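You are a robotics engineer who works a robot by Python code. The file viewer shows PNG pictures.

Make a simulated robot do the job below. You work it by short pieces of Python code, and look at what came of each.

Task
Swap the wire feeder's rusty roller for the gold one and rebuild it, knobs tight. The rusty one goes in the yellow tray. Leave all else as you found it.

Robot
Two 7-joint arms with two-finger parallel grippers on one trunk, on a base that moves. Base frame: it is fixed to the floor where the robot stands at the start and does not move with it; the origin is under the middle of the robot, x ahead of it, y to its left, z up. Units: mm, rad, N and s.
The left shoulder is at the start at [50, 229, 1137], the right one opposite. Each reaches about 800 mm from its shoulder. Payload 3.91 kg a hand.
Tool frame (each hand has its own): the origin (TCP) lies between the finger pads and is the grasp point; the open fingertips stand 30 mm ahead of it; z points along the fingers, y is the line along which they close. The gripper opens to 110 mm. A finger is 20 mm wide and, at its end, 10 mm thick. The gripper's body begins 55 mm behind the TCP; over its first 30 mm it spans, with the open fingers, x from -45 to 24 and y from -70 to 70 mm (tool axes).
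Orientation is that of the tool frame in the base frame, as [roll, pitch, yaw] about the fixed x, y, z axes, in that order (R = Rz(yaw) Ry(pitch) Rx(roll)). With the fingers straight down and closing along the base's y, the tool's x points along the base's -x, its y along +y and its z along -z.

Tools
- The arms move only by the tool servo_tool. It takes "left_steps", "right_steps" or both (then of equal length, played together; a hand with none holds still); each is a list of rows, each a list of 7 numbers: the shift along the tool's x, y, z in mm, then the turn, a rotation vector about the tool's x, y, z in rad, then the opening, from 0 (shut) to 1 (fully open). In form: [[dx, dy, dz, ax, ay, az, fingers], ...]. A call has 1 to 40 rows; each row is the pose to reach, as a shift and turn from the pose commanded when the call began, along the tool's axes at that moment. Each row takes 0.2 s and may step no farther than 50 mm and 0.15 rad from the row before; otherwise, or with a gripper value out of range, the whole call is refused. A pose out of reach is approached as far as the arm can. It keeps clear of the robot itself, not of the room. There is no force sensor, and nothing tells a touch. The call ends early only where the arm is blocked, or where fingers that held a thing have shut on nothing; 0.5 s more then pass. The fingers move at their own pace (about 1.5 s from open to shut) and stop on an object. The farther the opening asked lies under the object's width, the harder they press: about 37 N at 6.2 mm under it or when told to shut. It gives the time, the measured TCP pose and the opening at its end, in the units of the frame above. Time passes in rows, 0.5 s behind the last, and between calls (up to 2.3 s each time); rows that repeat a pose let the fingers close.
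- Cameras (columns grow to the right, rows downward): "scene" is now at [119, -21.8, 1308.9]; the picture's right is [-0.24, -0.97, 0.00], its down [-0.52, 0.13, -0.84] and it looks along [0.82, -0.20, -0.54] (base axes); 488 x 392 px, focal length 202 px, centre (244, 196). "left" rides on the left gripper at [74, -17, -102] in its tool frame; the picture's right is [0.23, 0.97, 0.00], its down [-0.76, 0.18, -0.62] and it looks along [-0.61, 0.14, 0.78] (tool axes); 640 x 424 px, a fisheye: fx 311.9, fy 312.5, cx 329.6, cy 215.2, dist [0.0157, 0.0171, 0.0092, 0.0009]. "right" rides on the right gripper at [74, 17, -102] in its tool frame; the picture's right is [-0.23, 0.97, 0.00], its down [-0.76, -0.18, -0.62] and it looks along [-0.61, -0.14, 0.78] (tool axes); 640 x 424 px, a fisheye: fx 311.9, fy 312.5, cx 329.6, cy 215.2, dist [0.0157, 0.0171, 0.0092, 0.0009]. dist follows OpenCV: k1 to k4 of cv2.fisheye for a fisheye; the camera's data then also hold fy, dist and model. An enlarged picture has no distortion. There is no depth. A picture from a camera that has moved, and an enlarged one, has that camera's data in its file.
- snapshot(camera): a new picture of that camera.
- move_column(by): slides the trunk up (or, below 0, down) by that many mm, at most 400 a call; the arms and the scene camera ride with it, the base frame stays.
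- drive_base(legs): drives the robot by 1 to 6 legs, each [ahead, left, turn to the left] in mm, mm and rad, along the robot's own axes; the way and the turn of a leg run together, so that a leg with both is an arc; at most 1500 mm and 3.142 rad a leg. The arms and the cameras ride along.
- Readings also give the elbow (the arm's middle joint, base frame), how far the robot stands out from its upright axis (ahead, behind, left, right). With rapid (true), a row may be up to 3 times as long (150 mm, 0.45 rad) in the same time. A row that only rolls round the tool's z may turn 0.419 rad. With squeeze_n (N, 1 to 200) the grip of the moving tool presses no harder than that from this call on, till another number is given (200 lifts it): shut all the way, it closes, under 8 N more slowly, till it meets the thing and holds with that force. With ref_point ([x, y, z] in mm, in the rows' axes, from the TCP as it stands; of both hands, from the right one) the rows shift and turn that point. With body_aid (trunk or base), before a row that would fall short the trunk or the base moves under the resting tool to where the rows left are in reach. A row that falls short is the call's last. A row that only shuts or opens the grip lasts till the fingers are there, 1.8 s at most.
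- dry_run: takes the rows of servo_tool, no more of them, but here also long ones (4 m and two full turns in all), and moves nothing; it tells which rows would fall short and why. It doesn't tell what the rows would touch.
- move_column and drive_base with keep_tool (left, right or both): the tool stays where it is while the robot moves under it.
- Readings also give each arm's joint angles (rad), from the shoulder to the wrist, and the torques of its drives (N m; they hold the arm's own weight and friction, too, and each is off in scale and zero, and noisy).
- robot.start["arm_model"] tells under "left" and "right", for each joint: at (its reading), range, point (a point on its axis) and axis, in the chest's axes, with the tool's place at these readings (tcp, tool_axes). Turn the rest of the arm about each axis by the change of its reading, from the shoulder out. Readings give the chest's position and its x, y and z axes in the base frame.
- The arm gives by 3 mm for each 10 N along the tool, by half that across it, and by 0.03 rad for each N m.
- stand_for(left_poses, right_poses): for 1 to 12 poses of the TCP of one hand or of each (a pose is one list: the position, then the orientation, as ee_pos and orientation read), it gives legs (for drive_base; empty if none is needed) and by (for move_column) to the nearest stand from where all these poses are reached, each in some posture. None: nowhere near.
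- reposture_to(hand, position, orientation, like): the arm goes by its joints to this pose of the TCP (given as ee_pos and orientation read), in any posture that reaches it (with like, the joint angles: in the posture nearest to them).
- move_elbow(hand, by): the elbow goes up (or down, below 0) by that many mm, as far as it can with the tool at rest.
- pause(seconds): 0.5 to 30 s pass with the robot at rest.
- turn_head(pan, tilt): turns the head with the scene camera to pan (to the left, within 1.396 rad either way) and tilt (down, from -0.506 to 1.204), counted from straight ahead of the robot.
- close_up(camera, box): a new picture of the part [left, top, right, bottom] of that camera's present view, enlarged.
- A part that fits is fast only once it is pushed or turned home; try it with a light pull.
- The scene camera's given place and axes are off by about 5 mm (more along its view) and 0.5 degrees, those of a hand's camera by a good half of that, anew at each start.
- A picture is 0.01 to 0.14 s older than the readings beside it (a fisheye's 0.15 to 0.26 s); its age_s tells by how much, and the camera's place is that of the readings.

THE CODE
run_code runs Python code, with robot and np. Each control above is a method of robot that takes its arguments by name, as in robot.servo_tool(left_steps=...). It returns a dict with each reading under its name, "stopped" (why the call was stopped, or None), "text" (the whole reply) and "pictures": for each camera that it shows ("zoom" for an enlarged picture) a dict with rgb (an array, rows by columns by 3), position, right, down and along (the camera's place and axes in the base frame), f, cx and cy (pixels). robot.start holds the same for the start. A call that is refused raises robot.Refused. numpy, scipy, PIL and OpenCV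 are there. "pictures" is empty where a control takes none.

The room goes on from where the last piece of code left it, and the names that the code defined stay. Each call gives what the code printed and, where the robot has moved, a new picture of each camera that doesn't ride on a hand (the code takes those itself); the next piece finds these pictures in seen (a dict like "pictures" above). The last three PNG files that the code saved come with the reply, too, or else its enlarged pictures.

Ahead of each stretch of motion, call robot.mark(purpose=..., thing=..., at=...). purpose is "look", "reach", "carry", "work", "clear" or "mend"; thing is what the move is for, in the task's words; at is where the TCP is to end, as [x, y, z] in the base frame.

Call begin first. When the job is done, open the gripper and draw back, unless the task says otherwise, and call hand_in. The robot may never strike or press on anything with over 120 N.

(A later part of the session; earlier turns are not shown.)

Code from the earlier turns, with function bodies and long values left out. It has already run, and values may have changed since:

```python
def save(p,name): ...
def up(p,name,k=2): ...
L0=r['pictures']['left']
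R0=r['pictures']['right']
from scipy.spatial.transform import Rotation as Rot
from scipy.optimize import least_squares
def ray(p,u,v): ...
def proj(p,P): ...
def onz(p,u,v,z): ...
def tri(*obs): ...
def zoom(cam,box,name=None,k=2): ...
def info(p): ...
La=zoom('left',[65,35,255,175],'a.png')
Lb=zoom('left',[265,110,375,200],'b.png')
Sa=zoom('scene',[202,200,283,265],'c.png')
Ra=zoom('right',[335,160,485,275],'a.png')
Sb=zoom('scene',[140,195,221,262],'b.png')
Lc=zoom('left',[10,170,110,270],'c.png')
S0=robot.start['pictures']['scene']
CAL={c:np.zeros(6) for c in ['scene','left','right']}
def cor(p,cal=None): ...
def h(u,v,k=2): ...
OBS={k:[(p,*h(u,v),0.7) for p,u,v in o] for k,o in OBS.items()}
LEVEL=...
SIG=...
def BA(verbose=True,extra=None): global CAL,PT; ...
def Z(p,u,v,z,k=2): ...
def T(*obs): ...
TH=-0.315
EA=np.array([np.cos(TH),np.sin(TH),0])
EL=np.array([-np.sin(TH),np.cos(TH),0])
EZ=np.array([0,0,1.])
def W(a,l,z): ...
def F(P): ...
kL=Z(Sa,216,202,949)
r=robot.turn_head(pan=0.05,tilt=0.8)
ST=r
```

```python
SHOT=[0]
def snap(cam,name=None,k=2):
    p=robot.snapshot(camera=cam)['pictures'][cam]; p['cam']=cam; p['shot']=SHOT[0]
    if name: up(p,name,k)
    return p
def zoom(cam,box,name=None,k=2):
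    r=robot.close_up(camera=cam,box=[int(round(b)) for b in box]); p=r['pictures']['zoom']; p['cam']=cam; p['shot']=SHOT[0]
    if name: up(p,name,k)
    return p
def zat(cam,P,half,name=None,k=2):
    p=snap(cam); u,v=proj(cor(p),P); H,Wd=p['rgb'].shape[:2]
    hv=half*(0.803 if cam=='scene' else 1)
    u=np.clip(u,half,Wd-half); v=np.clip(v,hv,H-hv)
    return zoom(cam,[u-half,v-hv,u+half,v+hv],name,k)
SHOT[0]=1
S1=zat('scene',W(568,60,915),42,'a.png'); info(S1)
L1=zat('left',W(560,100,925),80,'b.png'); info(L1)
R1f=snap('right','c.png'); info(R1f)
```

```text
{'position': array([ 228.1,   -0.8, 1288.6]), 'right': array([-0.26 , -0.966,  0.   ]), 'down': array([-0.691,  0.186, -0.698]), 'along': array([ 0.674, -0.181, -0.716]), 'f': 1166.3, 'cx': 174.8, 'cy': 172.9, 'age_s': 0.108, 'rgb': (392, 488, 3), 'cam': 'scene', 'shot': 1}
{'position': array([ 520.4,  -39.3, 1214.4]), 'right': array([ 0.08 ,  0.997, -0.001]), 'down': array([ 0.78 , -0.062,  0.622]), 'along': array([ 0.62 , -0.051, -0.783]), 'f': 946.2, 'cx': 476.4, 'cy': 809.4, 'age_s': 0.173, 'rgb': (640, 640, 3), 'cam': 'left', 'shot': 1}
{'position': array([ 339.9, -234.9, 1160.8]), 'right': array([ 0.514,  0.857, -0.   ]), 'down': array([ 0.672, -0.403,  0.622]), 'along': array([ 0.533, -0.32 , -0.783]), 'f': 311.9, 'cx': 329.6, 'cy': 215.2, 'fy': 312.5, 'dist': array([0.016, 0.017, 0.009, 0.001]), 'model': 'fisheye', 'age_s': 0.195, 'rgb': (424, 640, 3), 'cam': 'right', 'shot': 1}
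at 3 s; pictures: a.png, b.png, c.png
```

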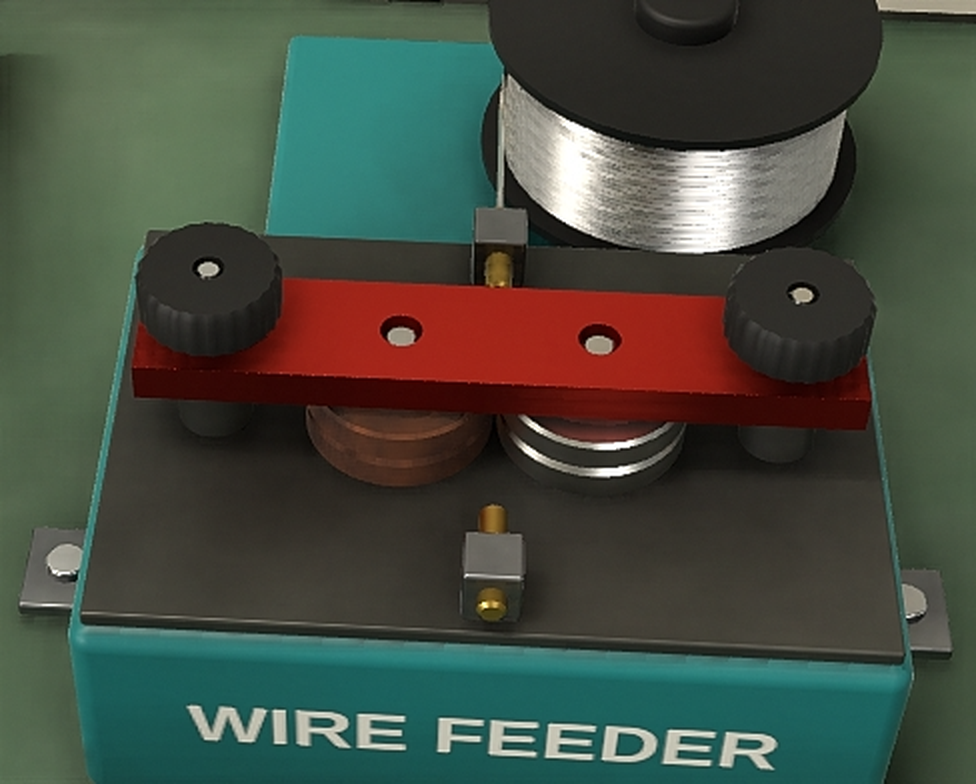

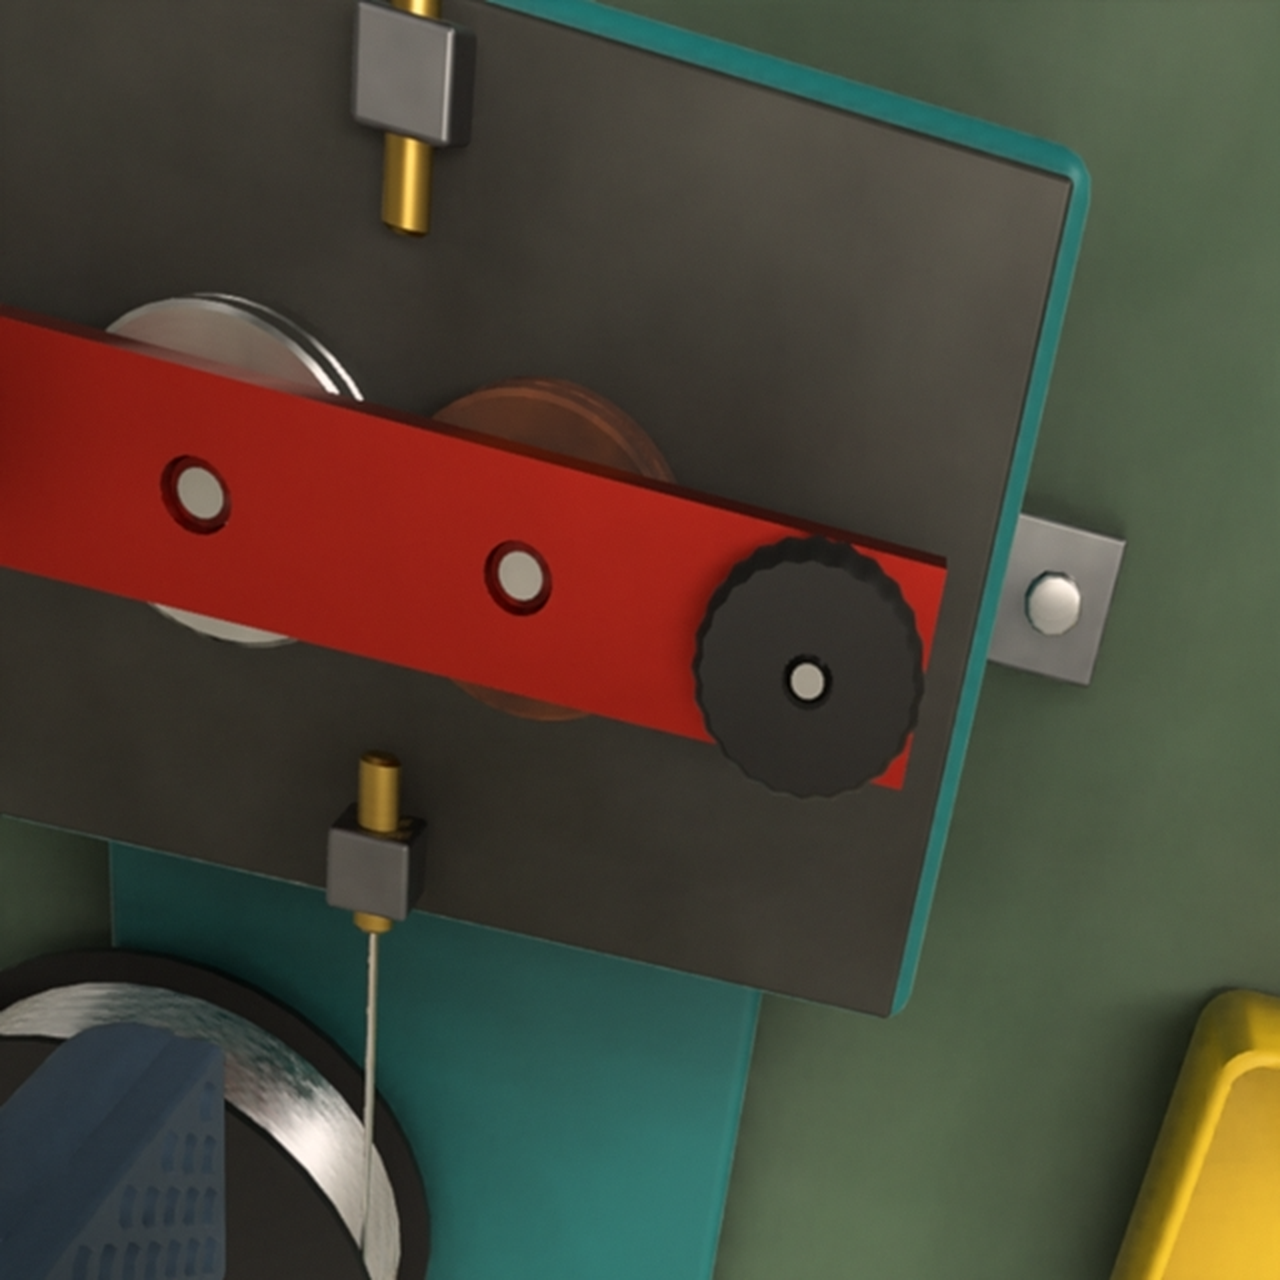

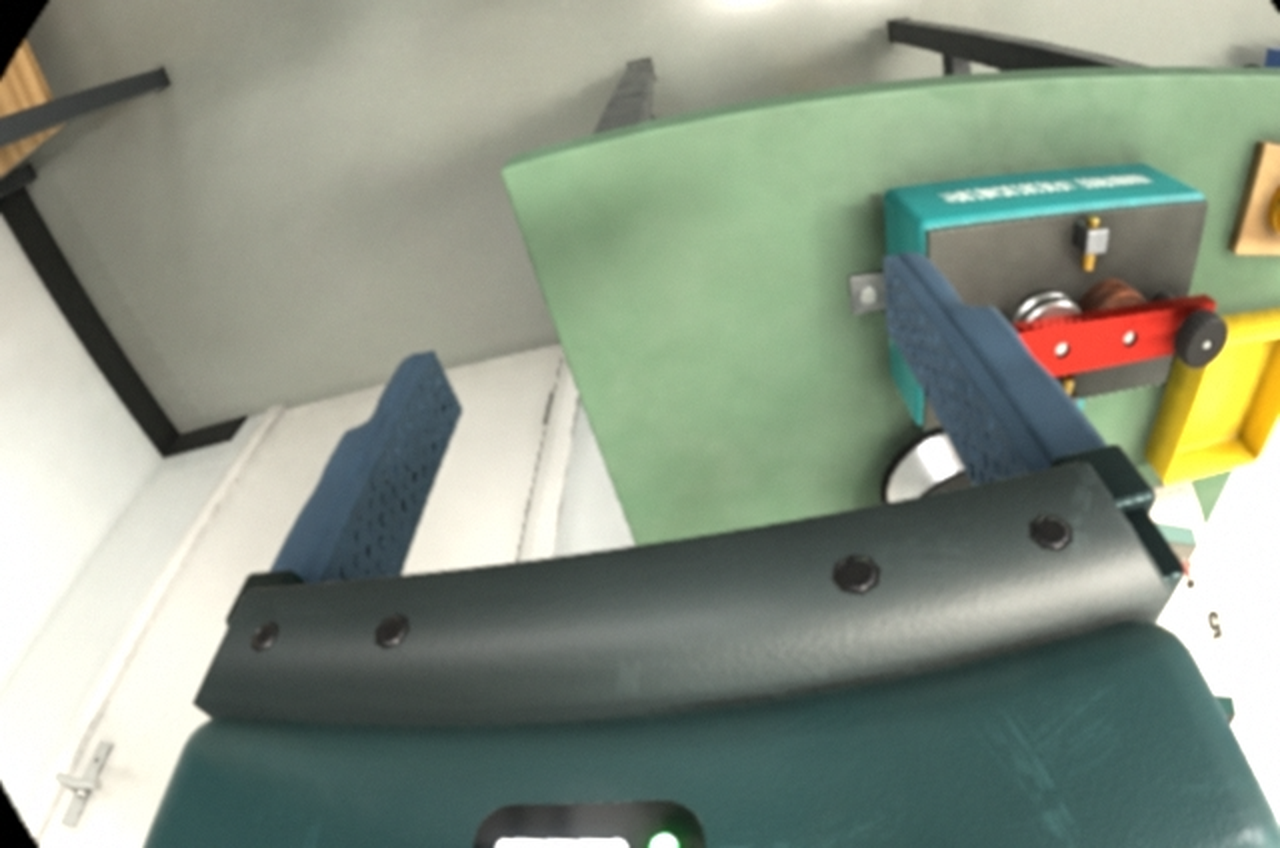

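```python
R1=zoom('right',[460,75,620,215],'a.png')
L1b=zat('left',W(560,20,925),60,'b.png')
L1g=zat('left',W(540,271,865),50,'c.png')
```

```text
at 3 s; pictures: a.png, b.png, c.png
```

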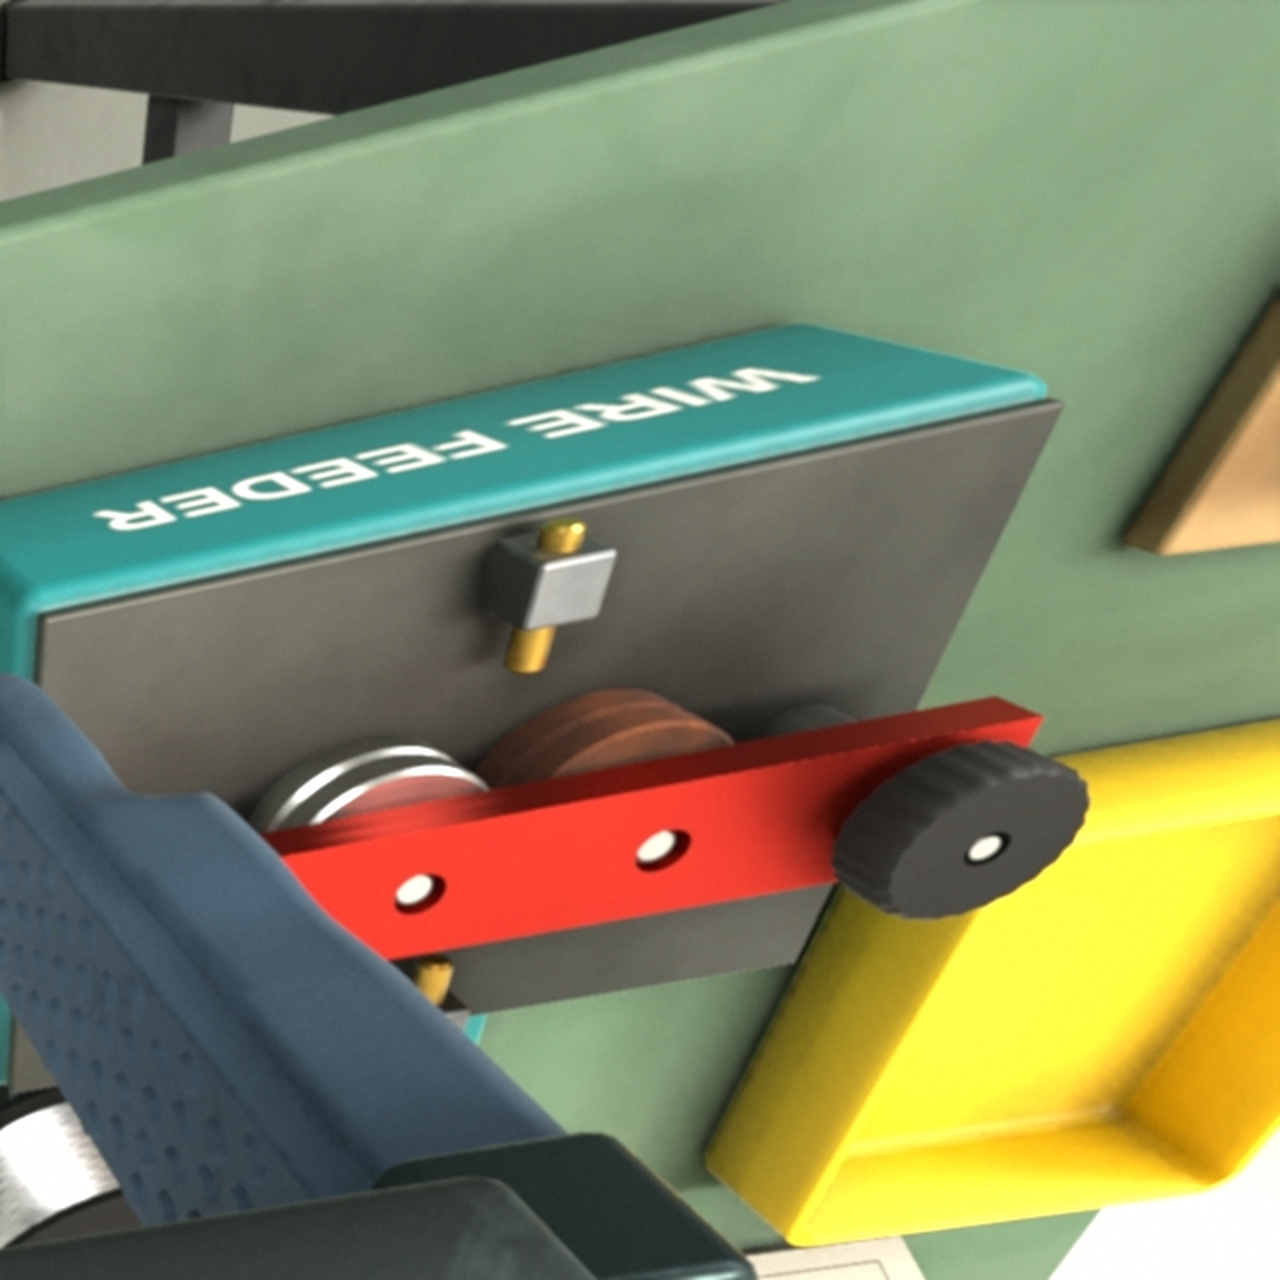

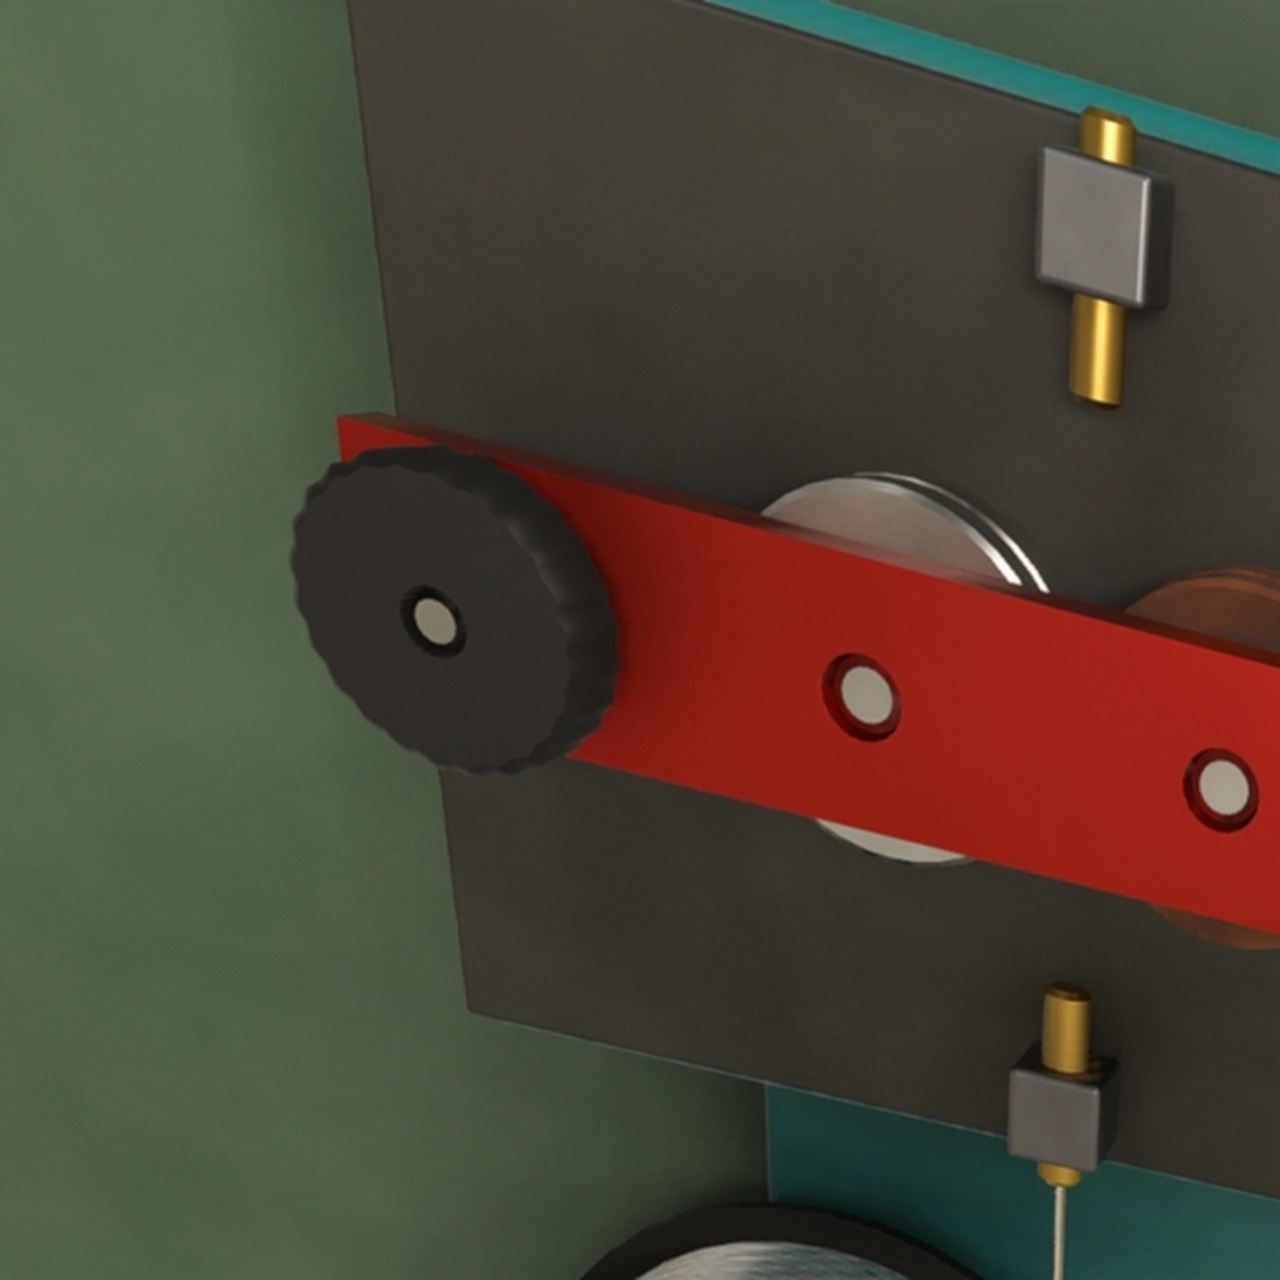

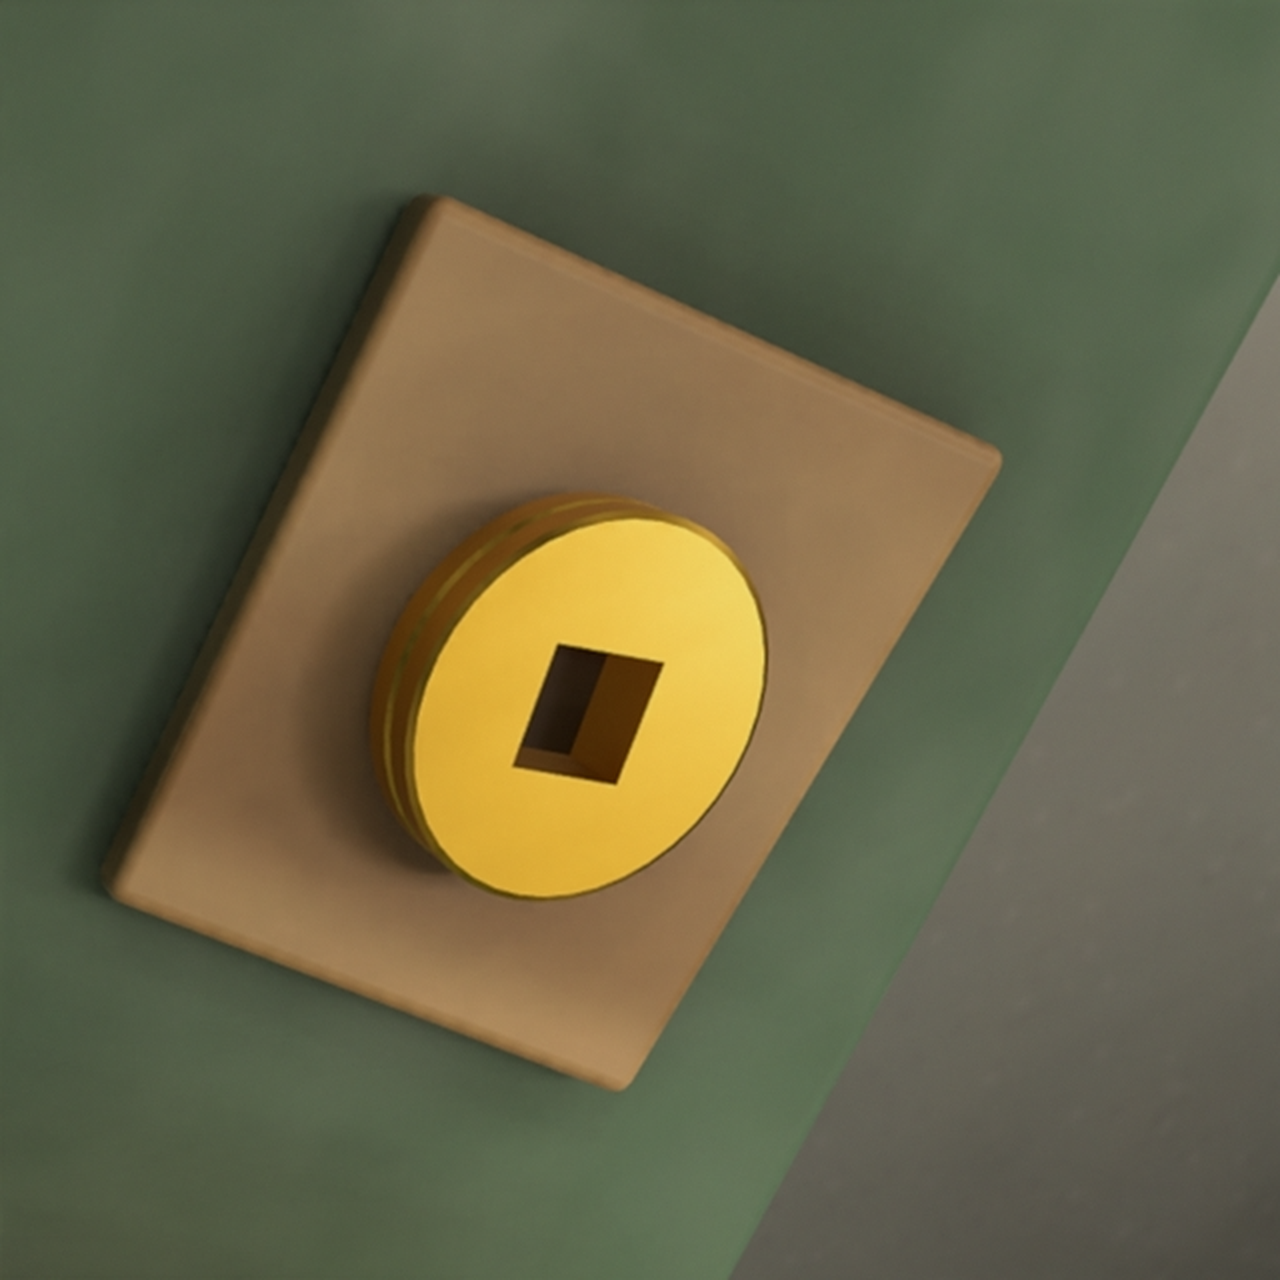

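```python
for p in [S0,Sa,Sb,L0,La,Lb,Lc,R0,Ra]: p['shot']=0
def add(p,s=0.7,**kw):
    for n,(u,v) in kw.items(): OBS.setdefault(n,[]).append((p,*h(u,v),s))
add(Sa,studL=(216,202),bFLt=(146,288),bFLb=(149,318))
add(S1,studL=(208,269),studR=(802,295),pinD=(401,336),pinS=(599,344),pFL=(81,613),pFR=(904,652),pBL=(148,231),bFLt=(132,366),bFLb=(135,396),bFRt=(872,399),bFRb=(866,429),gFL=(463,574),gFR=(524,576),gBR=(524,534),gBL=(466,532),Rleg=(777,768),boltL=(64,560))
add(L1,studL=(807,681),pinD=(520,576),pinS=(200,492),pFL=(1071,181),pBL=(890,1017),bFLt=(946,570),bBLt=(900,789),gFL=(454,26),gBL=(447,143),gBR=(354,120),gFR=(359,2),boltL=(1053,604))
add(L1b,studR=(435,621),pinS=(867,694),pinD=(1224,788),bFRt=(337,417),pBR=(469,1011),gFR=(1043,146),gFL=(1150,176),gBL=(1143,307),gBR=(1037,277))
add(R1,studL=(985,848),pinD=(656,847),pinS=(415,889),pFR=(45,616),pFL=(1063,402),bFLt=(1043,717),bFLb=(997,697),gFR=(544,561),gFL=(616,548),gBL=(597,616),gBR=(525,628),Rleg=(93,513))
add(La,boltL=(1177,938))
add(L1g,hFR=(557,643),hFL=(664,663),hBL=(617,785),hBR=(513,767))
for n in ['dFR','dFL','dBL','dBR']: OBS[n]=[(p,u,v,2.5) for p,u,v,s in OBS[n]]
LEVEL=[['pFR','pFL','pBR','pBL'],['gFR','gFL','gBL','gBR'],['hFR','hFL','hBL','hBR'],['dFR','dFL','dBL','dBR'],['pinS','pinD'],['studL','studR'],['bFLt','bFRt','bBLt'],['bFLb','bFRb']]
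SH={}
def cor(p,cal=None,sh=None):
    c=(cal or CAL)[p['cam']]+(SH if sh is None else sh).get((p['cam'],p['shot']),0)
    if 'M' not in p:
        M=np.stack([p['right'],p['down'],p['along']],1); U,_,Vt=np.linalg.svd(M); p['M']=U@Vt
    M=p['M']; q=dict(p); q['position']=p['position']+M@c[:3]
    q['right'],q['down'],q['along']=(M@Rot.from_rotvec(c[3:]).as_matrix()).T
    return q
SSH=np.array([.5,.5,.5,.0015,.0015,.0015])
def BA(verbose=True,extra=None,show=None):
    global CAL,PT,SH
    names=[n for n in OBS if len(OBS[n])>1]; cams=list(CAL)
    shots=sorted({(p['cam'],p['shot']) for n in names for p,*_ in OBS[n]})
    pics={}
    for i,n in enumerate(names):
        for p,u,v,s in OBS[n]: pics.setdefault(id(p),[p,[]])[1].append((i,u,v,s))
    pics=[(p,np.array(o)) for p,o in pics.values()]
    o1=18+6*len(shots)
    x0=np.concatenate([CAL[c] for c in cams]+[SH.get(s,np.zeros(6)) for s in shots]+[tri(*[(cor(p),u,v) for p,u,v,s in OBS[n]])[0] for n in names])
    def unpack(x): return {c:x[6*i:6*i+6] for i,c in enumerate(cams)},{s:x[18+6*i:24+6*i] for i,s in enumerate(shots)},{n:x[o1+3*i:o1+3+3*i] for i,n in enumerate(names)}
    def res(x):
        cal,sh,P=unpack(x); PP=x[o1:].reshape(-1,3); r=[]
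        for p,o in pics:
            e=(proj(cor(p,cal,sh),PP[o[:,0].astype(int)])-o[:,1:3])/o[:,3:4]
            r.append((e/(1+(e/2)**2)**.25).ravel())
        for c in cams: r.append(cal[c]/SIG[c])
        for s in shots: r.append(sh[s]/SSH)
        for g in LEVEL:
            z=np.array([P[n][2] for n in g if n in P]); r.append((z-z.mean())/0.15)
        if extra: r.append(extra(cal,P))
        return np.concatenate(r)
    s=least_squares(res,x0,x_scale='jac')
    CAL,SH,PT=unpack(s.x)
    sd=np.sqrt(np.diag(np.linalg.inv(s.jac.T@s.jac))); sc,_,sp=unpack(sd)
    if verbose:
        print('cost',s.cost,len(s.fun)-len(x0))
        for c in cams: print(c,CAL[c][:3].round(1),(CAL[c][3:]*1000).round(1),'sd',sc[c][:3].round(1),(sc[c][3:]*1000).round(1))
        for n in (show or names): print(n,F(PT[n]).round(2),sp[n].round(1),[round(float(np.linalg.norm(proj(cor(p),PT[n])-[u,v])),1) for p,u,v,_ in OBS[n]])
BA()
print({k:(v/SSH).round(1) for k,v in SH.items()})
```

```text
cost 38.659389621974086 160
scene [-2.9  3.5 12.3] [ 6.9  0.5 -4.5] sd [2.1 2.1 2.3] [3.2 3.5 2.5]
left [ 0.6 -0.  -3.3] [ 1.5 -0.1  4.8] sd [2.1 2.2 2.3] [3.1 2.7 2.8]
right [1.5 0.2 0.2] [ 1.4 -0.9 -3.4] sd [1.6 1.8 2.2] [3.3 2.9 2.8]
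pFR [507.05 -21.23 911.28] [2.1 1.7 2.7] [0.2, 0.6, 0.8, 0.7, 0.6]
pFL [507.19 140.77 911.26] [2.4 2.  2.7] [0.4, 1.1, 0.9, 0.2, 0.2]
pBR [619.44 -21.78 911.27] [2.7 1.8 2.7] [0.6, 0.2, 0.3]
bFRt [549.29 -14.67 938.83] [2.3 1.7 2.6] [0.8, 0.2, 0.3, 0.3, 0.5]
bFRb [549.11 -14.63 930.16] [2.3 1.7 2.7] [0.6, 0.1, 0.2, 0.7]
gFR [510.06  54.26 925.52] [2.3 1.8 2.7] [1.1, 1.0, 0.4, 1.1, 0.8, 0.5, 1.9]
gFL [509.86  65.39 925.46] [2.3 1.8 2.7] [0.5, 0.3, 0.9, 1.4, 0.8, 0.2, 0.5]
gBL [520.96  65.47 925.52] [2.3 1.8 2.7] [1.0, 0.9, 0.7, 0.2, 0.8, 0.7, 1.2]
gBR [521.11  54.19 925.52] [2.3 1.8 2.7] [1.5, 0.1, 0.4, 0.5, 0.8, 0.3, 0.4]
hFR [529.05 260.49 878.83] [2.9 2.6 2.9] [0.2, 0.4, 0.1]
hFL [528.11 273.12 878.83] [2.9 2.6 2.9] [0.1, 0.7, 0.2]
hBL [540.58 274.18 878.81] [2.9 2.6 2.9] [0.0, 0.3, 0.2]
hBR [541.59 261.56 878.83] [2.9 2.6 2.9] [0.2, 0.3, 0.4]
dFR [495.6  235.59 861.23] [2.8 2.5 3.5] [1.0, 2.8]
dFL [502.41 307.16 861.24] [3.1 2.9 3.5] [0.2, 0.4]
dBL [575.02 300.32 861.24] [3.6 2.8 3.5] [0.5, 1.3]
dBR [568.08 227.76 861.24] [3.3 2.5 3.5] [0.4, 1.0]
studR [563.14  -0.02 953.77] [2.4 1.7 2.6] [0.5, 0.5, 0.9, 0.3]
pinS [563.13  39.33 937.24] [2.5 1.8 2.6] [0.4, 0.3, 0.2, 0.2, 0.2, 0.4]
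pinD [563.38  80.03 937.2 ] [2.5 1.9 2.6] [0.0, 0.4, 0.7, 0.2, 0.1, 0.5]
Rleg [503.13   0.12 876.05] [2.2 1.7 2.9] [0.8, 0.5, 0.2, 2.2, 0.5]
studL [563.46 119.31 953.8 ] [2.6 2.  2.6] [0.4, 0.5, 0.3, 0.1]
bFLt [549.68 134.1  938.83] [2.6 2.  2.6] [0.6, 0.1, 0.3, 0.1]
bFLb [549.56 134.01 930.21] [2.6 2.  2.7] [0.4, 0.3, 0.3]
pBL [619.74 140.87 911.28] [3.  2.1 2.7] [0.6, 0.4]
boltL [563.27 156.03 859.39] [2.8 2.1 3.1] [1.2, 0.5, 0.4]
{('left', 0): array([-0. ,  0.1, -0.3,  0.1, -0.2, -0.1]), ('left', 1): array([ 0.1, -0.1,  0.2,  0. ,  0.2,  0.4]), ('right', 0): array([ 0.1, -0.4, -0.2,  0.4, -0. ,  0.1]), ('right', 1): array([ 0. ,  0.4,  0.2, -0.3, -0. , -0.3]), ('scene', 0): array([-0.1,  0. ,  0.2, -0.2, -0.1, -0.1]), ('scene', 1): array([ 0. ,  0. , -0.1,  0.3,  0.1,  0. ])}
at 3 s; pictures: none, as the robot has not moved
```

```python
def wrap(x): return (x+np.pi)%(2*np.pi)-np.pi
def Rm(psi): return Rot.from_euler('z',TH+psi).as_matrix()@np.diag([-1,1,-1.])
def meas(r,hand,ref=0):
    R=Rot.from_euler('xyz',r[hand+'_orientation']).as_matrix()
    psi=np.arctan2(-R[1,0],-R[0,0])-TH
    return np.r_[F(r[hand+'_ee_pos']),ref+wrap(psi-ref),r[hand+'_grip_width']],F(R[:,2])[:2]
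CMD={'left':np.r_[F([594.4,-46.1,1111.9]),0.0034,110],'right':np.r_[F([403.75,-273.8,1059.0]),0.004,110]}
print(CMD)
def rows(hand,path):
    c=CMD[hand]; R=Rm(c[3]); out=[]
    for q in path:
        d=R.T@W(*(np.array(q[:3])-c[:3]))
        out.append([float(d[0]),float(d[1]),float(d[2]),0.,0.,float(-(q[3]-c[3])),float(np.clip(q[4]/110,0,1))])
    return out
def ease(n,k=0.5):
    t=np.arange(1,n+1)/n; return (1-k)*t+k*(3*t**2-2*t**3)
def line(p,q,n,k=0.5):
    p=np.array(p,float);q=np.array(q,float); return [p+(q-p)*s for s in ease(n,k)]
LOG=[]
def go(left=None,right=None,dry=False,**kw):
    global ST
    P={hd:list(p) for hd,p in (('left',left),('right',right)) if p is not None}
    n=max(len(p) for p in P.values())
    for hd in P: P[hd]+= [P[hd][-1]]*(n-len(P[hd]))
    args={hd+'_steps':rows(hd,p) for hd,p in P.items()}
    if dry:
        r=robot.dry_run(**args); print('DRY',r['text']); return r
    r=robot.servo_tool(**args,**kw); ST=r; SHOT[0]+=1
    if r['stopped']: print('STOPPED',r['text'])
    for hd,p in P.items():
        CMD[hd]=np.array(p[-1],float); m,t=meas(r,hd,CMD[hd][3]); LOG.append((hd,SHOT[0],CMD[hd].copy(),m,t,r))
        print(hd,'t',r['time_s'],'cmd',CMD[hd],'meas-cmd',(m-CMD[hd])[:4],'w',m[4],'tilt',t,'\n   q',r[hd+'_joint angles'],'tau',r[hd+'_joint torques'])
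    return r
robot.mark(purpose="reach",thing="left knob of the wire feeder",at=W(563.5,119.3,971).tolist())
p=line(CMD['left'],[563.5,119.3,1000,-0.80,50],8)
go(left=p+line(p[-1],p[-1]+[0,0,0,5.7,0],16,0.2),dry=True)
r=go(left=p); print(r['text'],r['pictures'].keys())
L2f=snap('left','a.png')
L2=zat('left',W(555,95,940),130,'b.png')
S2=zat('scene',W(563,90,945),42,'c.png')
```

```text
{'left': array([ 579.436,  140.323, 1111.9  ,    0.003,  110.   ]), 'right': array([ 468.712, -135.24 , 1059.   ,    0.004,  110.   ])}
DRY every row is in reach
left t 4.8 cmd [ 563.5  119.3 1000.    -0.8   50. ] meas-cmd [-2.044 -0.296 -1.1   -0.005] w 50.1 tilt [0. 0.] 
   q [1.792, 0.387, -1.693, 1.634, -1.368, 1.524, -2.721] tau [13.17, 2.26, 4.95, -1.55, -0.21, 0.08, -0.08]
time_s: 4.8
left_ee_pos: [570.7, -60.8, 998.9]
left_orientation: [3.141, 0.0, 2.022]
left_grip_width: 50.1
left_joint angles: [1.792, 0.387, -1.693, 1.634, -1.368, 1.524, -2.721]
left_joint torques: [13.17, 2.26, 4.95, -1.55, -0.21, 0.08, -0.08]
left_elbow: [543.8, 236.8, 1199.0]
right_ee_pos: [403.7, -274.2, 1057.4]
right_orientation: [3.141, -0.002, 2.831]
right_grip_width: 110.1
right_joint angles: [1.435, 0.862, -1.005, 2.115, -1.4, 2.009, -1.876]
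right_joint torques: [10.64, 1.72, 4.94, -1.11, 0.02, -0.02, -0.05]
right_elbow: [231.3, -481.8, 1117.9]
left joints allow a turn about the tool's z of: [0.175, -6.109]
trunk travel left (down, up): [-357.0, 146.0]
robot x, y, heading: [120.2, 28.5, -0.317]
stands out: [514.0, 295.0, 388.0, 523.0]
chest position: [120.2, 30.8, 1137.7]
chest axes: [[0.9518, -0.3066, 0.0], [0.3066, 0.9518, 0.0], [0.0, 0.0, 1.0]]
head pan, tilt: [0.049, 0.798] dict_keys([])
at 5 s; pictures: scene, a.png, b.png, c.png
```

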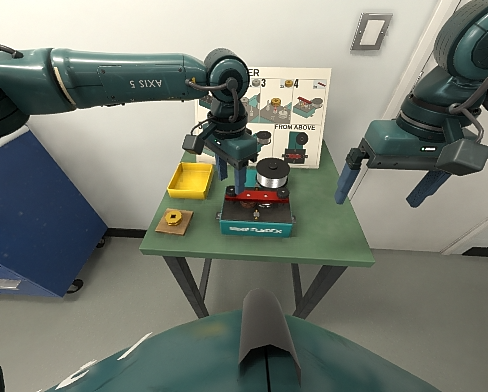

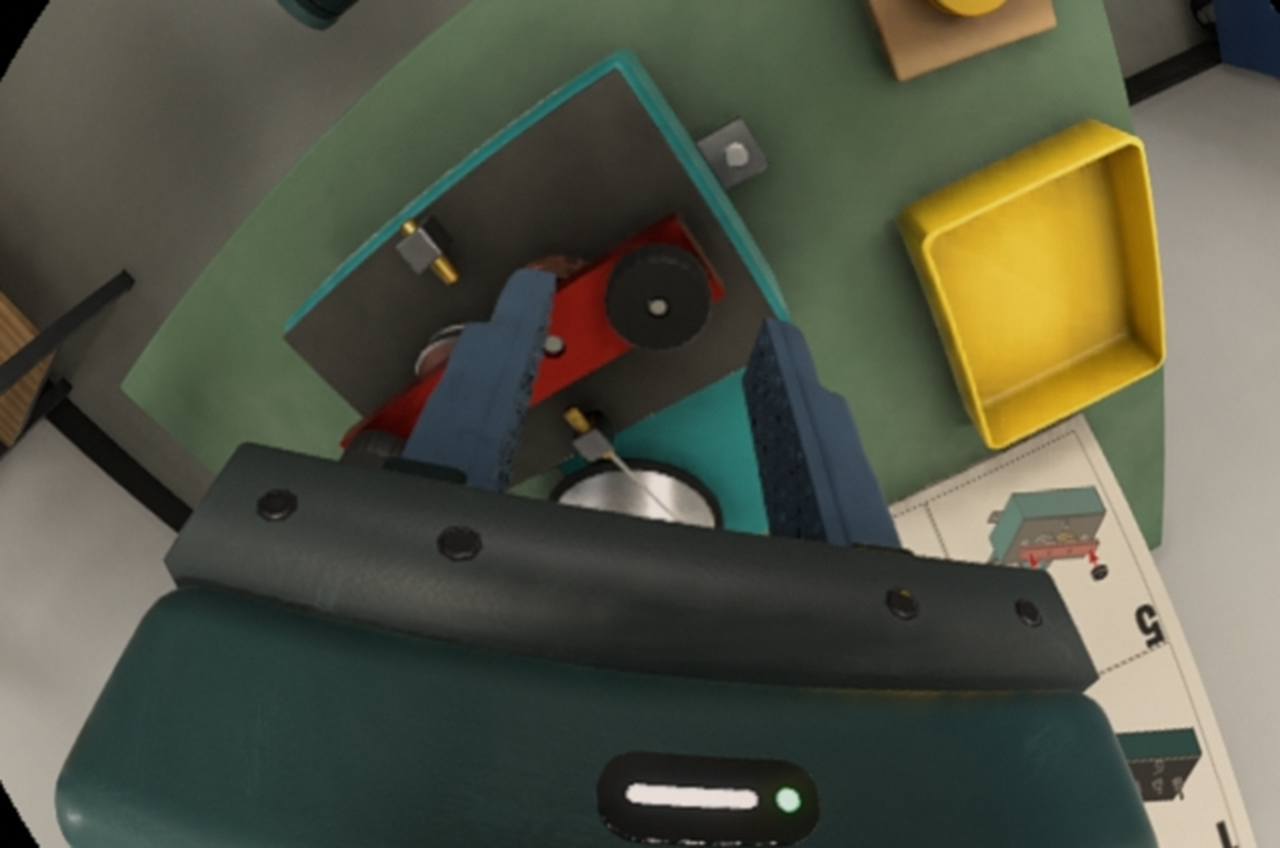

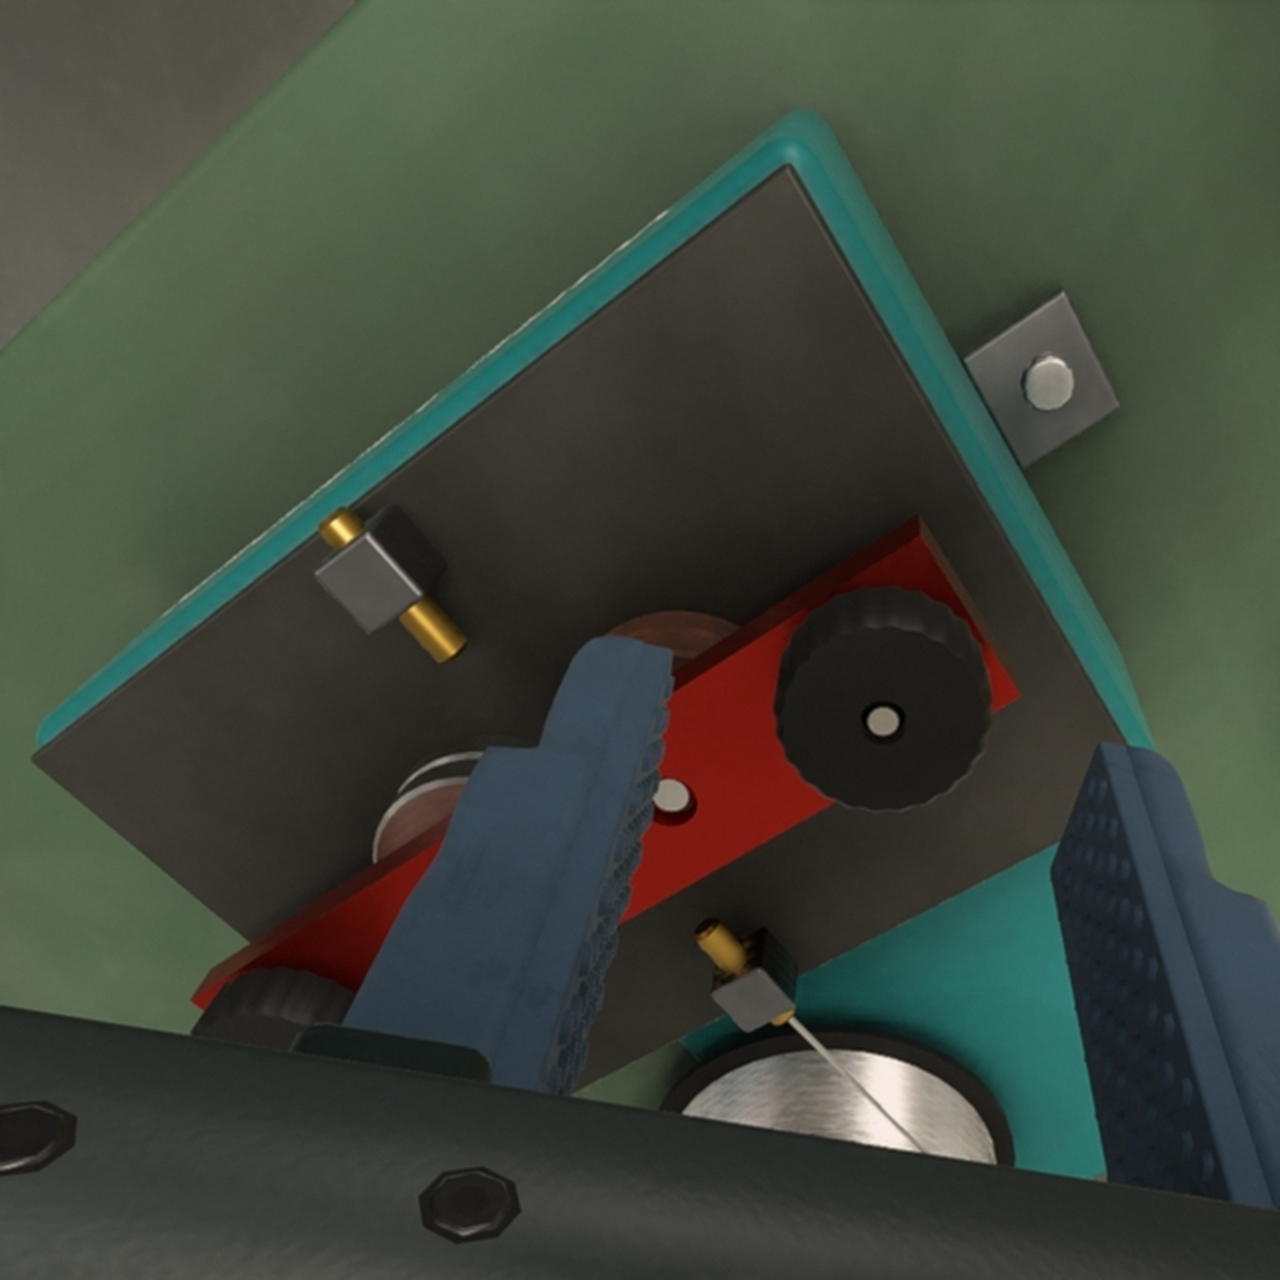

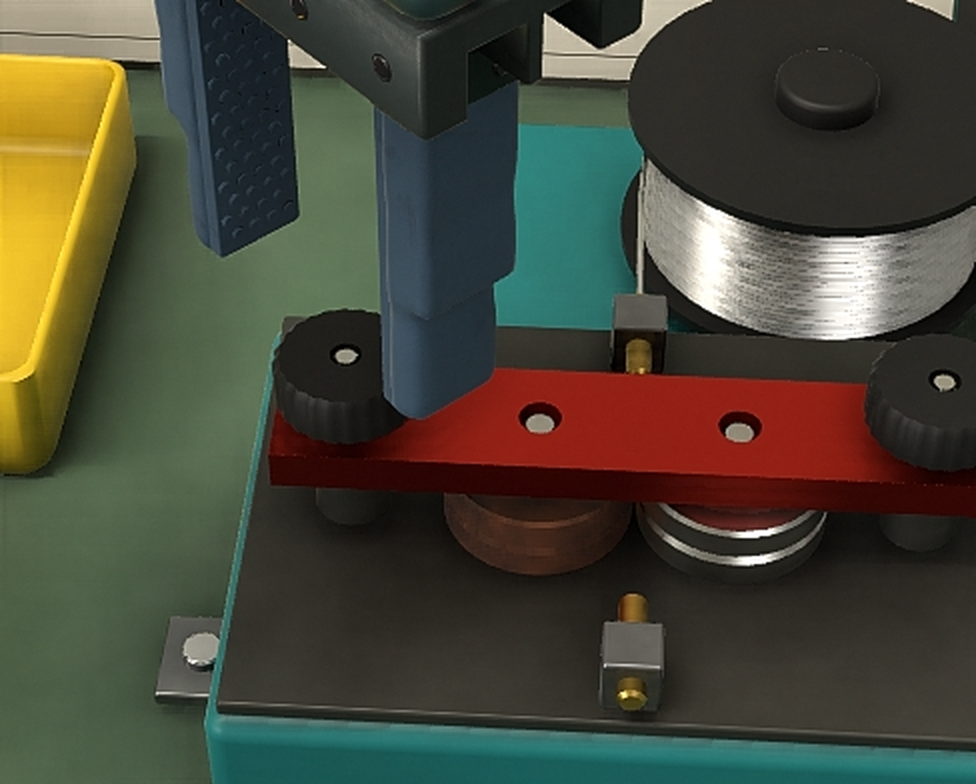

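```python
add(L2,studL=(883,721),pinD=(671,796),pFL=(789,164),pFR=(32,759),bFLt=(920,541),bFLb=(919,515),bBLt=(1020,695),bFRt=(191,999),gFL=(368,533),gFR=(315,573),gBR=(369,634),gBL=(423,594),boltL=(1049,383))
add(S2,studL=(346,356),studR=(944,382),pinD=(540,424),pinS=(739,432),pFL=(217,705),pBL=(285,318),bFLt=(269,455),bFLb=(272,485),boltL=(200,649))
BA(show=['studL','studR','pinD','pinS','bFLt','pFL','boltL'])
def toolpt(r,hand,v):
    return np.array(r[hand+'_ee_pos'])+Rot.from_euler('xyz',r[hand+'_orientation']).as_matrix()@np.array(v,float)
def intool(r,hand,P):
    return Rot.from_euler('xyz',r[hand+'_orientation']).as_matrix().T@(np.array(P)-r[hand+'_ee_pos'])
r2=ST
for o in [((L2,1101,743),(S2,222,257)),((L2,1050,876),(S2,299,219))]:
    X,e=T(*o); print(intool(r2,'left',X),e)
for uv in [(1101,743),(1050,876),(673,650)]: print(intool(r2,'left',Z(L2,*uv,968.9)))
for uv in [(222,257),(299,219)]: print(intool(r2,'left',Z(S2,*uv,968.9)))
L2b=zoom('left',[250,105,410,215],'a.png')
```

```text
cost 50.291775323773585 204
scene [-3.5  2.8 12.1] [ 7.1  0.8 -3.7] sd [1.5 1.9 1.9] [2.9 3.2 2.3]
left [ 0.8  0.9 -3.1] [-0.   0.9  4.5] sd [0.9 1.5 1.8] [2.4 2.4 2.5]
right [1.8 0.7 0.5] [ 1.3 -1.6 -2.1] sd [1.1 1.6 1.9] [3.2 2.7 2.6]
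studL [564.96 120.02 953.25] [0.9 0.8 2.2] [0.5, 0.5, 0.2, 0.2, 0.4, 0.2]
studR [564.54   0.37 953.22] [0.9 0.9 2.2] [0.5, 0.5, 0.9, 0.3, 0.1]
pinD [564.9   80.65 936.53] [0.9 0.8 2.2] [0.1, 0.5, 0.6, 0.2, 0.1, 0.5, 0.2, 0.3]
pinS [564.61  39.81 936.6 ] [0.9 0.8 2.2] [0.4, 0.3, 0.2, 0.3, 0.3, 0.4, 0.2]
bFLt [551.25 134.85 938.21] [0.9 0.8 2.2] [0.4, 0.3, 0.7, 0.1, 1.9, 0.3]
pFL [508.63 141.73 910.5 ] [0.9 0.8 2.3] [0.7, 1.1, 0.9, 0.1, 0.2, 0.7, 0.1]
boltL [565.   157.05 858.5 ] [1.1 0.9 2.5] [1.1, 0.6, 0.3, 0.5, 1.0]
[ 9.768 27.509 28.883] [0.1, 0.1]
[-10.087  27.693  29.562] [0.39, 0.39]
[ 9.334 27.878 30.017]
[-10.836  27.873  30.017]
[  9.586 -24.617  29.985]
[ 8.95  28.636 30.017]
[-9.921 27.968 30.017]
at 5 s; pictures: a.png
```

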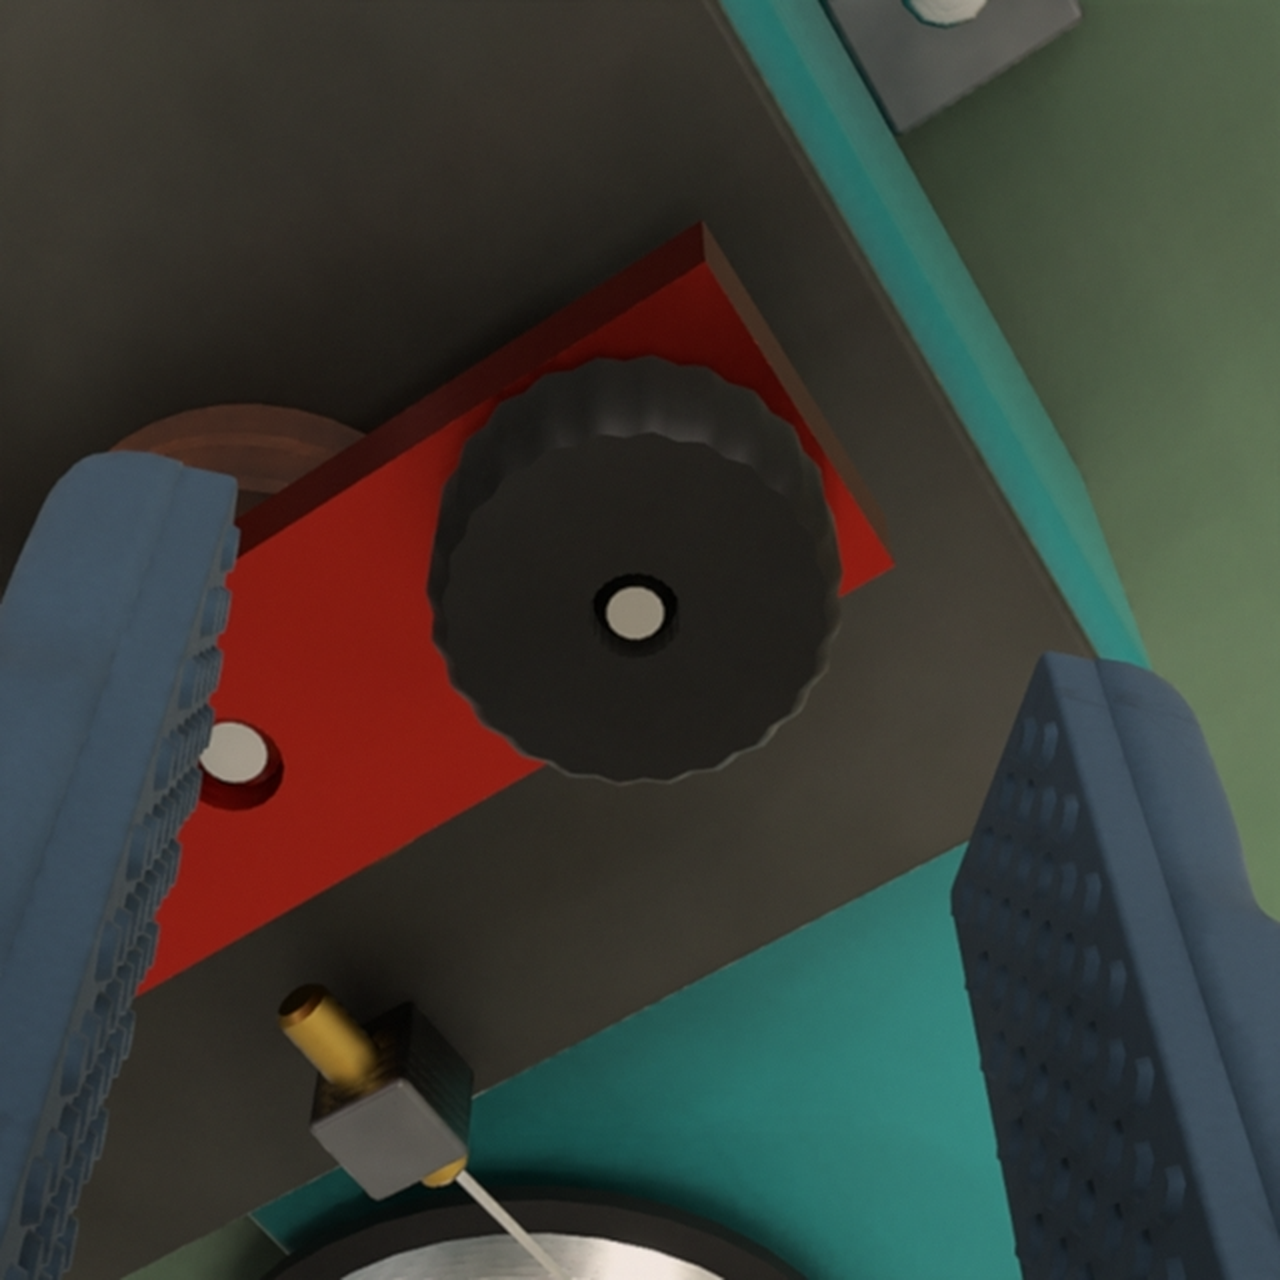

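```python
r0=robot.start
FING=[(La,r0,1,-1,1100,879,1.),(La,r0,-1,-1,1101,1025,2.),(L0,r0,1,1,871,346,1.),(L0,r0,-1,1,846,403,1.5),
      (L2b,r2,1,-1,238,478,1.5),(L2b,r2,1,1,1044,652,1.5),(L2b,r2,-1,1,950,891,2.5),
      (R0,r0,1,-1,434,352,1.),(R0,r0,-1,-1,462,410,1.5),(R0,r0,1,1,885,258,1.),(Ra,r0,-1,1,886,205,4.)]
def extra(cal,P):
    out=[]
    for p,r,sx,sy,u,v,s in FING:
        hd=p['cam']; X=toolpt(r,hd,[sx*9.9,sy*(r[hd+'_grip_width']/2+0.7),29.8])
        out+=list((proj(cor(p,cal,{}),X)-h(u,v))/s)
    for sx,uv in [(1,(222,257)),(-1,(299,219))]:
        out+=list((proj(cor(S2,cal),toolpt(r2,'left',[sx*9.9,25.7,29.8]))-h(*uv))/2.5)
    return np.array(out)
BA(extra=extra,show=['studL','studR','pinD','pinS','bFLt','pFL','boltL','hFR'])
print(extra(CAL,PT).round(1))
for uv in [(238,478),(1044,652),(950,891)]: print(intool(r2,'left',onz(cor(L2b,None,{}),*h(*uv),968.9)))
print(intool(r2,'left',onz(cor(L2b,None,{}),*h(636,613),PT['studL'][2])))
```

```text
cost 79.90416324257679 230
scene [-2.6  3.8 12.4] [ 6.5  1.3 -3.3] sd [1.3 1.3 0.8] [2.8 2.7 1.7]
left [-0.2  0.  -2.2] [0.2 0.9 5.2] sd [0.3 0.3 0.4] [2.2 1.9 1.6]
right [ 0.4 -0.   1.1] [ 1.8 -2.4 -2.1] sd [0.4 0.5 0.6] [2.9 2.2 1.8]
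studL [564.92 118.96 951.75] [0.5 0.3 0.7] [0.5, 0.5, 0.2, 0.3, 0.5, 0.2]
studR [564.45  -0.81 951.72] [0.5 0.4 0.7] [0.5, 0.5, 0.8, 0.3, 0.1]
pinD [564.84  79.55 935.01] [0.5 0.3 0.7] [0.1, 0.4, 0.6, 0.2, 0.1, 0.6, 0.1, 0.3]
pinS [564.54  38.67 935.07] [0.5 0.4 0.7] [0.4, 0.3, 0.2, 0.3, 0.3, 0.5, 0.2]
bFLt [551.2  133.82 936.7 ] [0.5 0.3 0.7] [0.5, 0.3, 0.6, 0.1, 1.8, 0.3]
pFL [508.53 140.73 908.95] [0.5 0.3 0.7] [0.7, 1.0, 0.9, 0.2, 0.2, 0.7, 0.1]
boltL [564.97 156.05 856.84] [0.7 0.4 1.1] [1.1, 0.6, 0.4, 0.6, 1.0]
hFR [530.64 260.97 876.44] [0.7 0.5 0.9] [0.2, 0.5, 0.1]
[ 2.  -2.7  1.1  2.4  4.1 -1.6  1.4  0.1 -1.4  1.3 -1.9 -0.6 -1.2  1.9
 -0.7 -0.4  0.3  0.9 -0.3 -0.7  0.1  0.6 -0.2  0.5  0.2 -0.2]
[ 10.12  -25.543  29.985]
[ 9.765 26.22  30.016]
[-9.174 25.983 30.015]
[-1.955  2.188 47.147]
at 5 s; pictures: none, as the robot has not moved
```

```python
p=line(CMD['left'],[566.2,119.2,969.8,-0.90,42],4)
p+=[p[-1]*[1,1,1,1,0]]
r3=go(left=p)
print(r3['text'].split('\n')[13])
L3=zoom('left',[220,90,440,280],'a.png')
S3=zat('scene',W(563,90,945),42,'b.png')
```

```text
left t 6.4 cmd [566.2 119.2 969.8  -0.9   0. ] meas-cmd [-0.314  0.09   0.4    0.   ] w 27.2 tilt [-0.001  0.002] 
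   q [1.738, 0.386, -1.717, 1.63, -1.419, 1.484, -2.817] tau [13.56, 2.01, 5.02, -1.84, -0.27, 0.16, -0.03]
left joints allow a turn about the tool's z of: [0.175, -6.109]
at 6 s; pictures: scene, a.png, b.png
```

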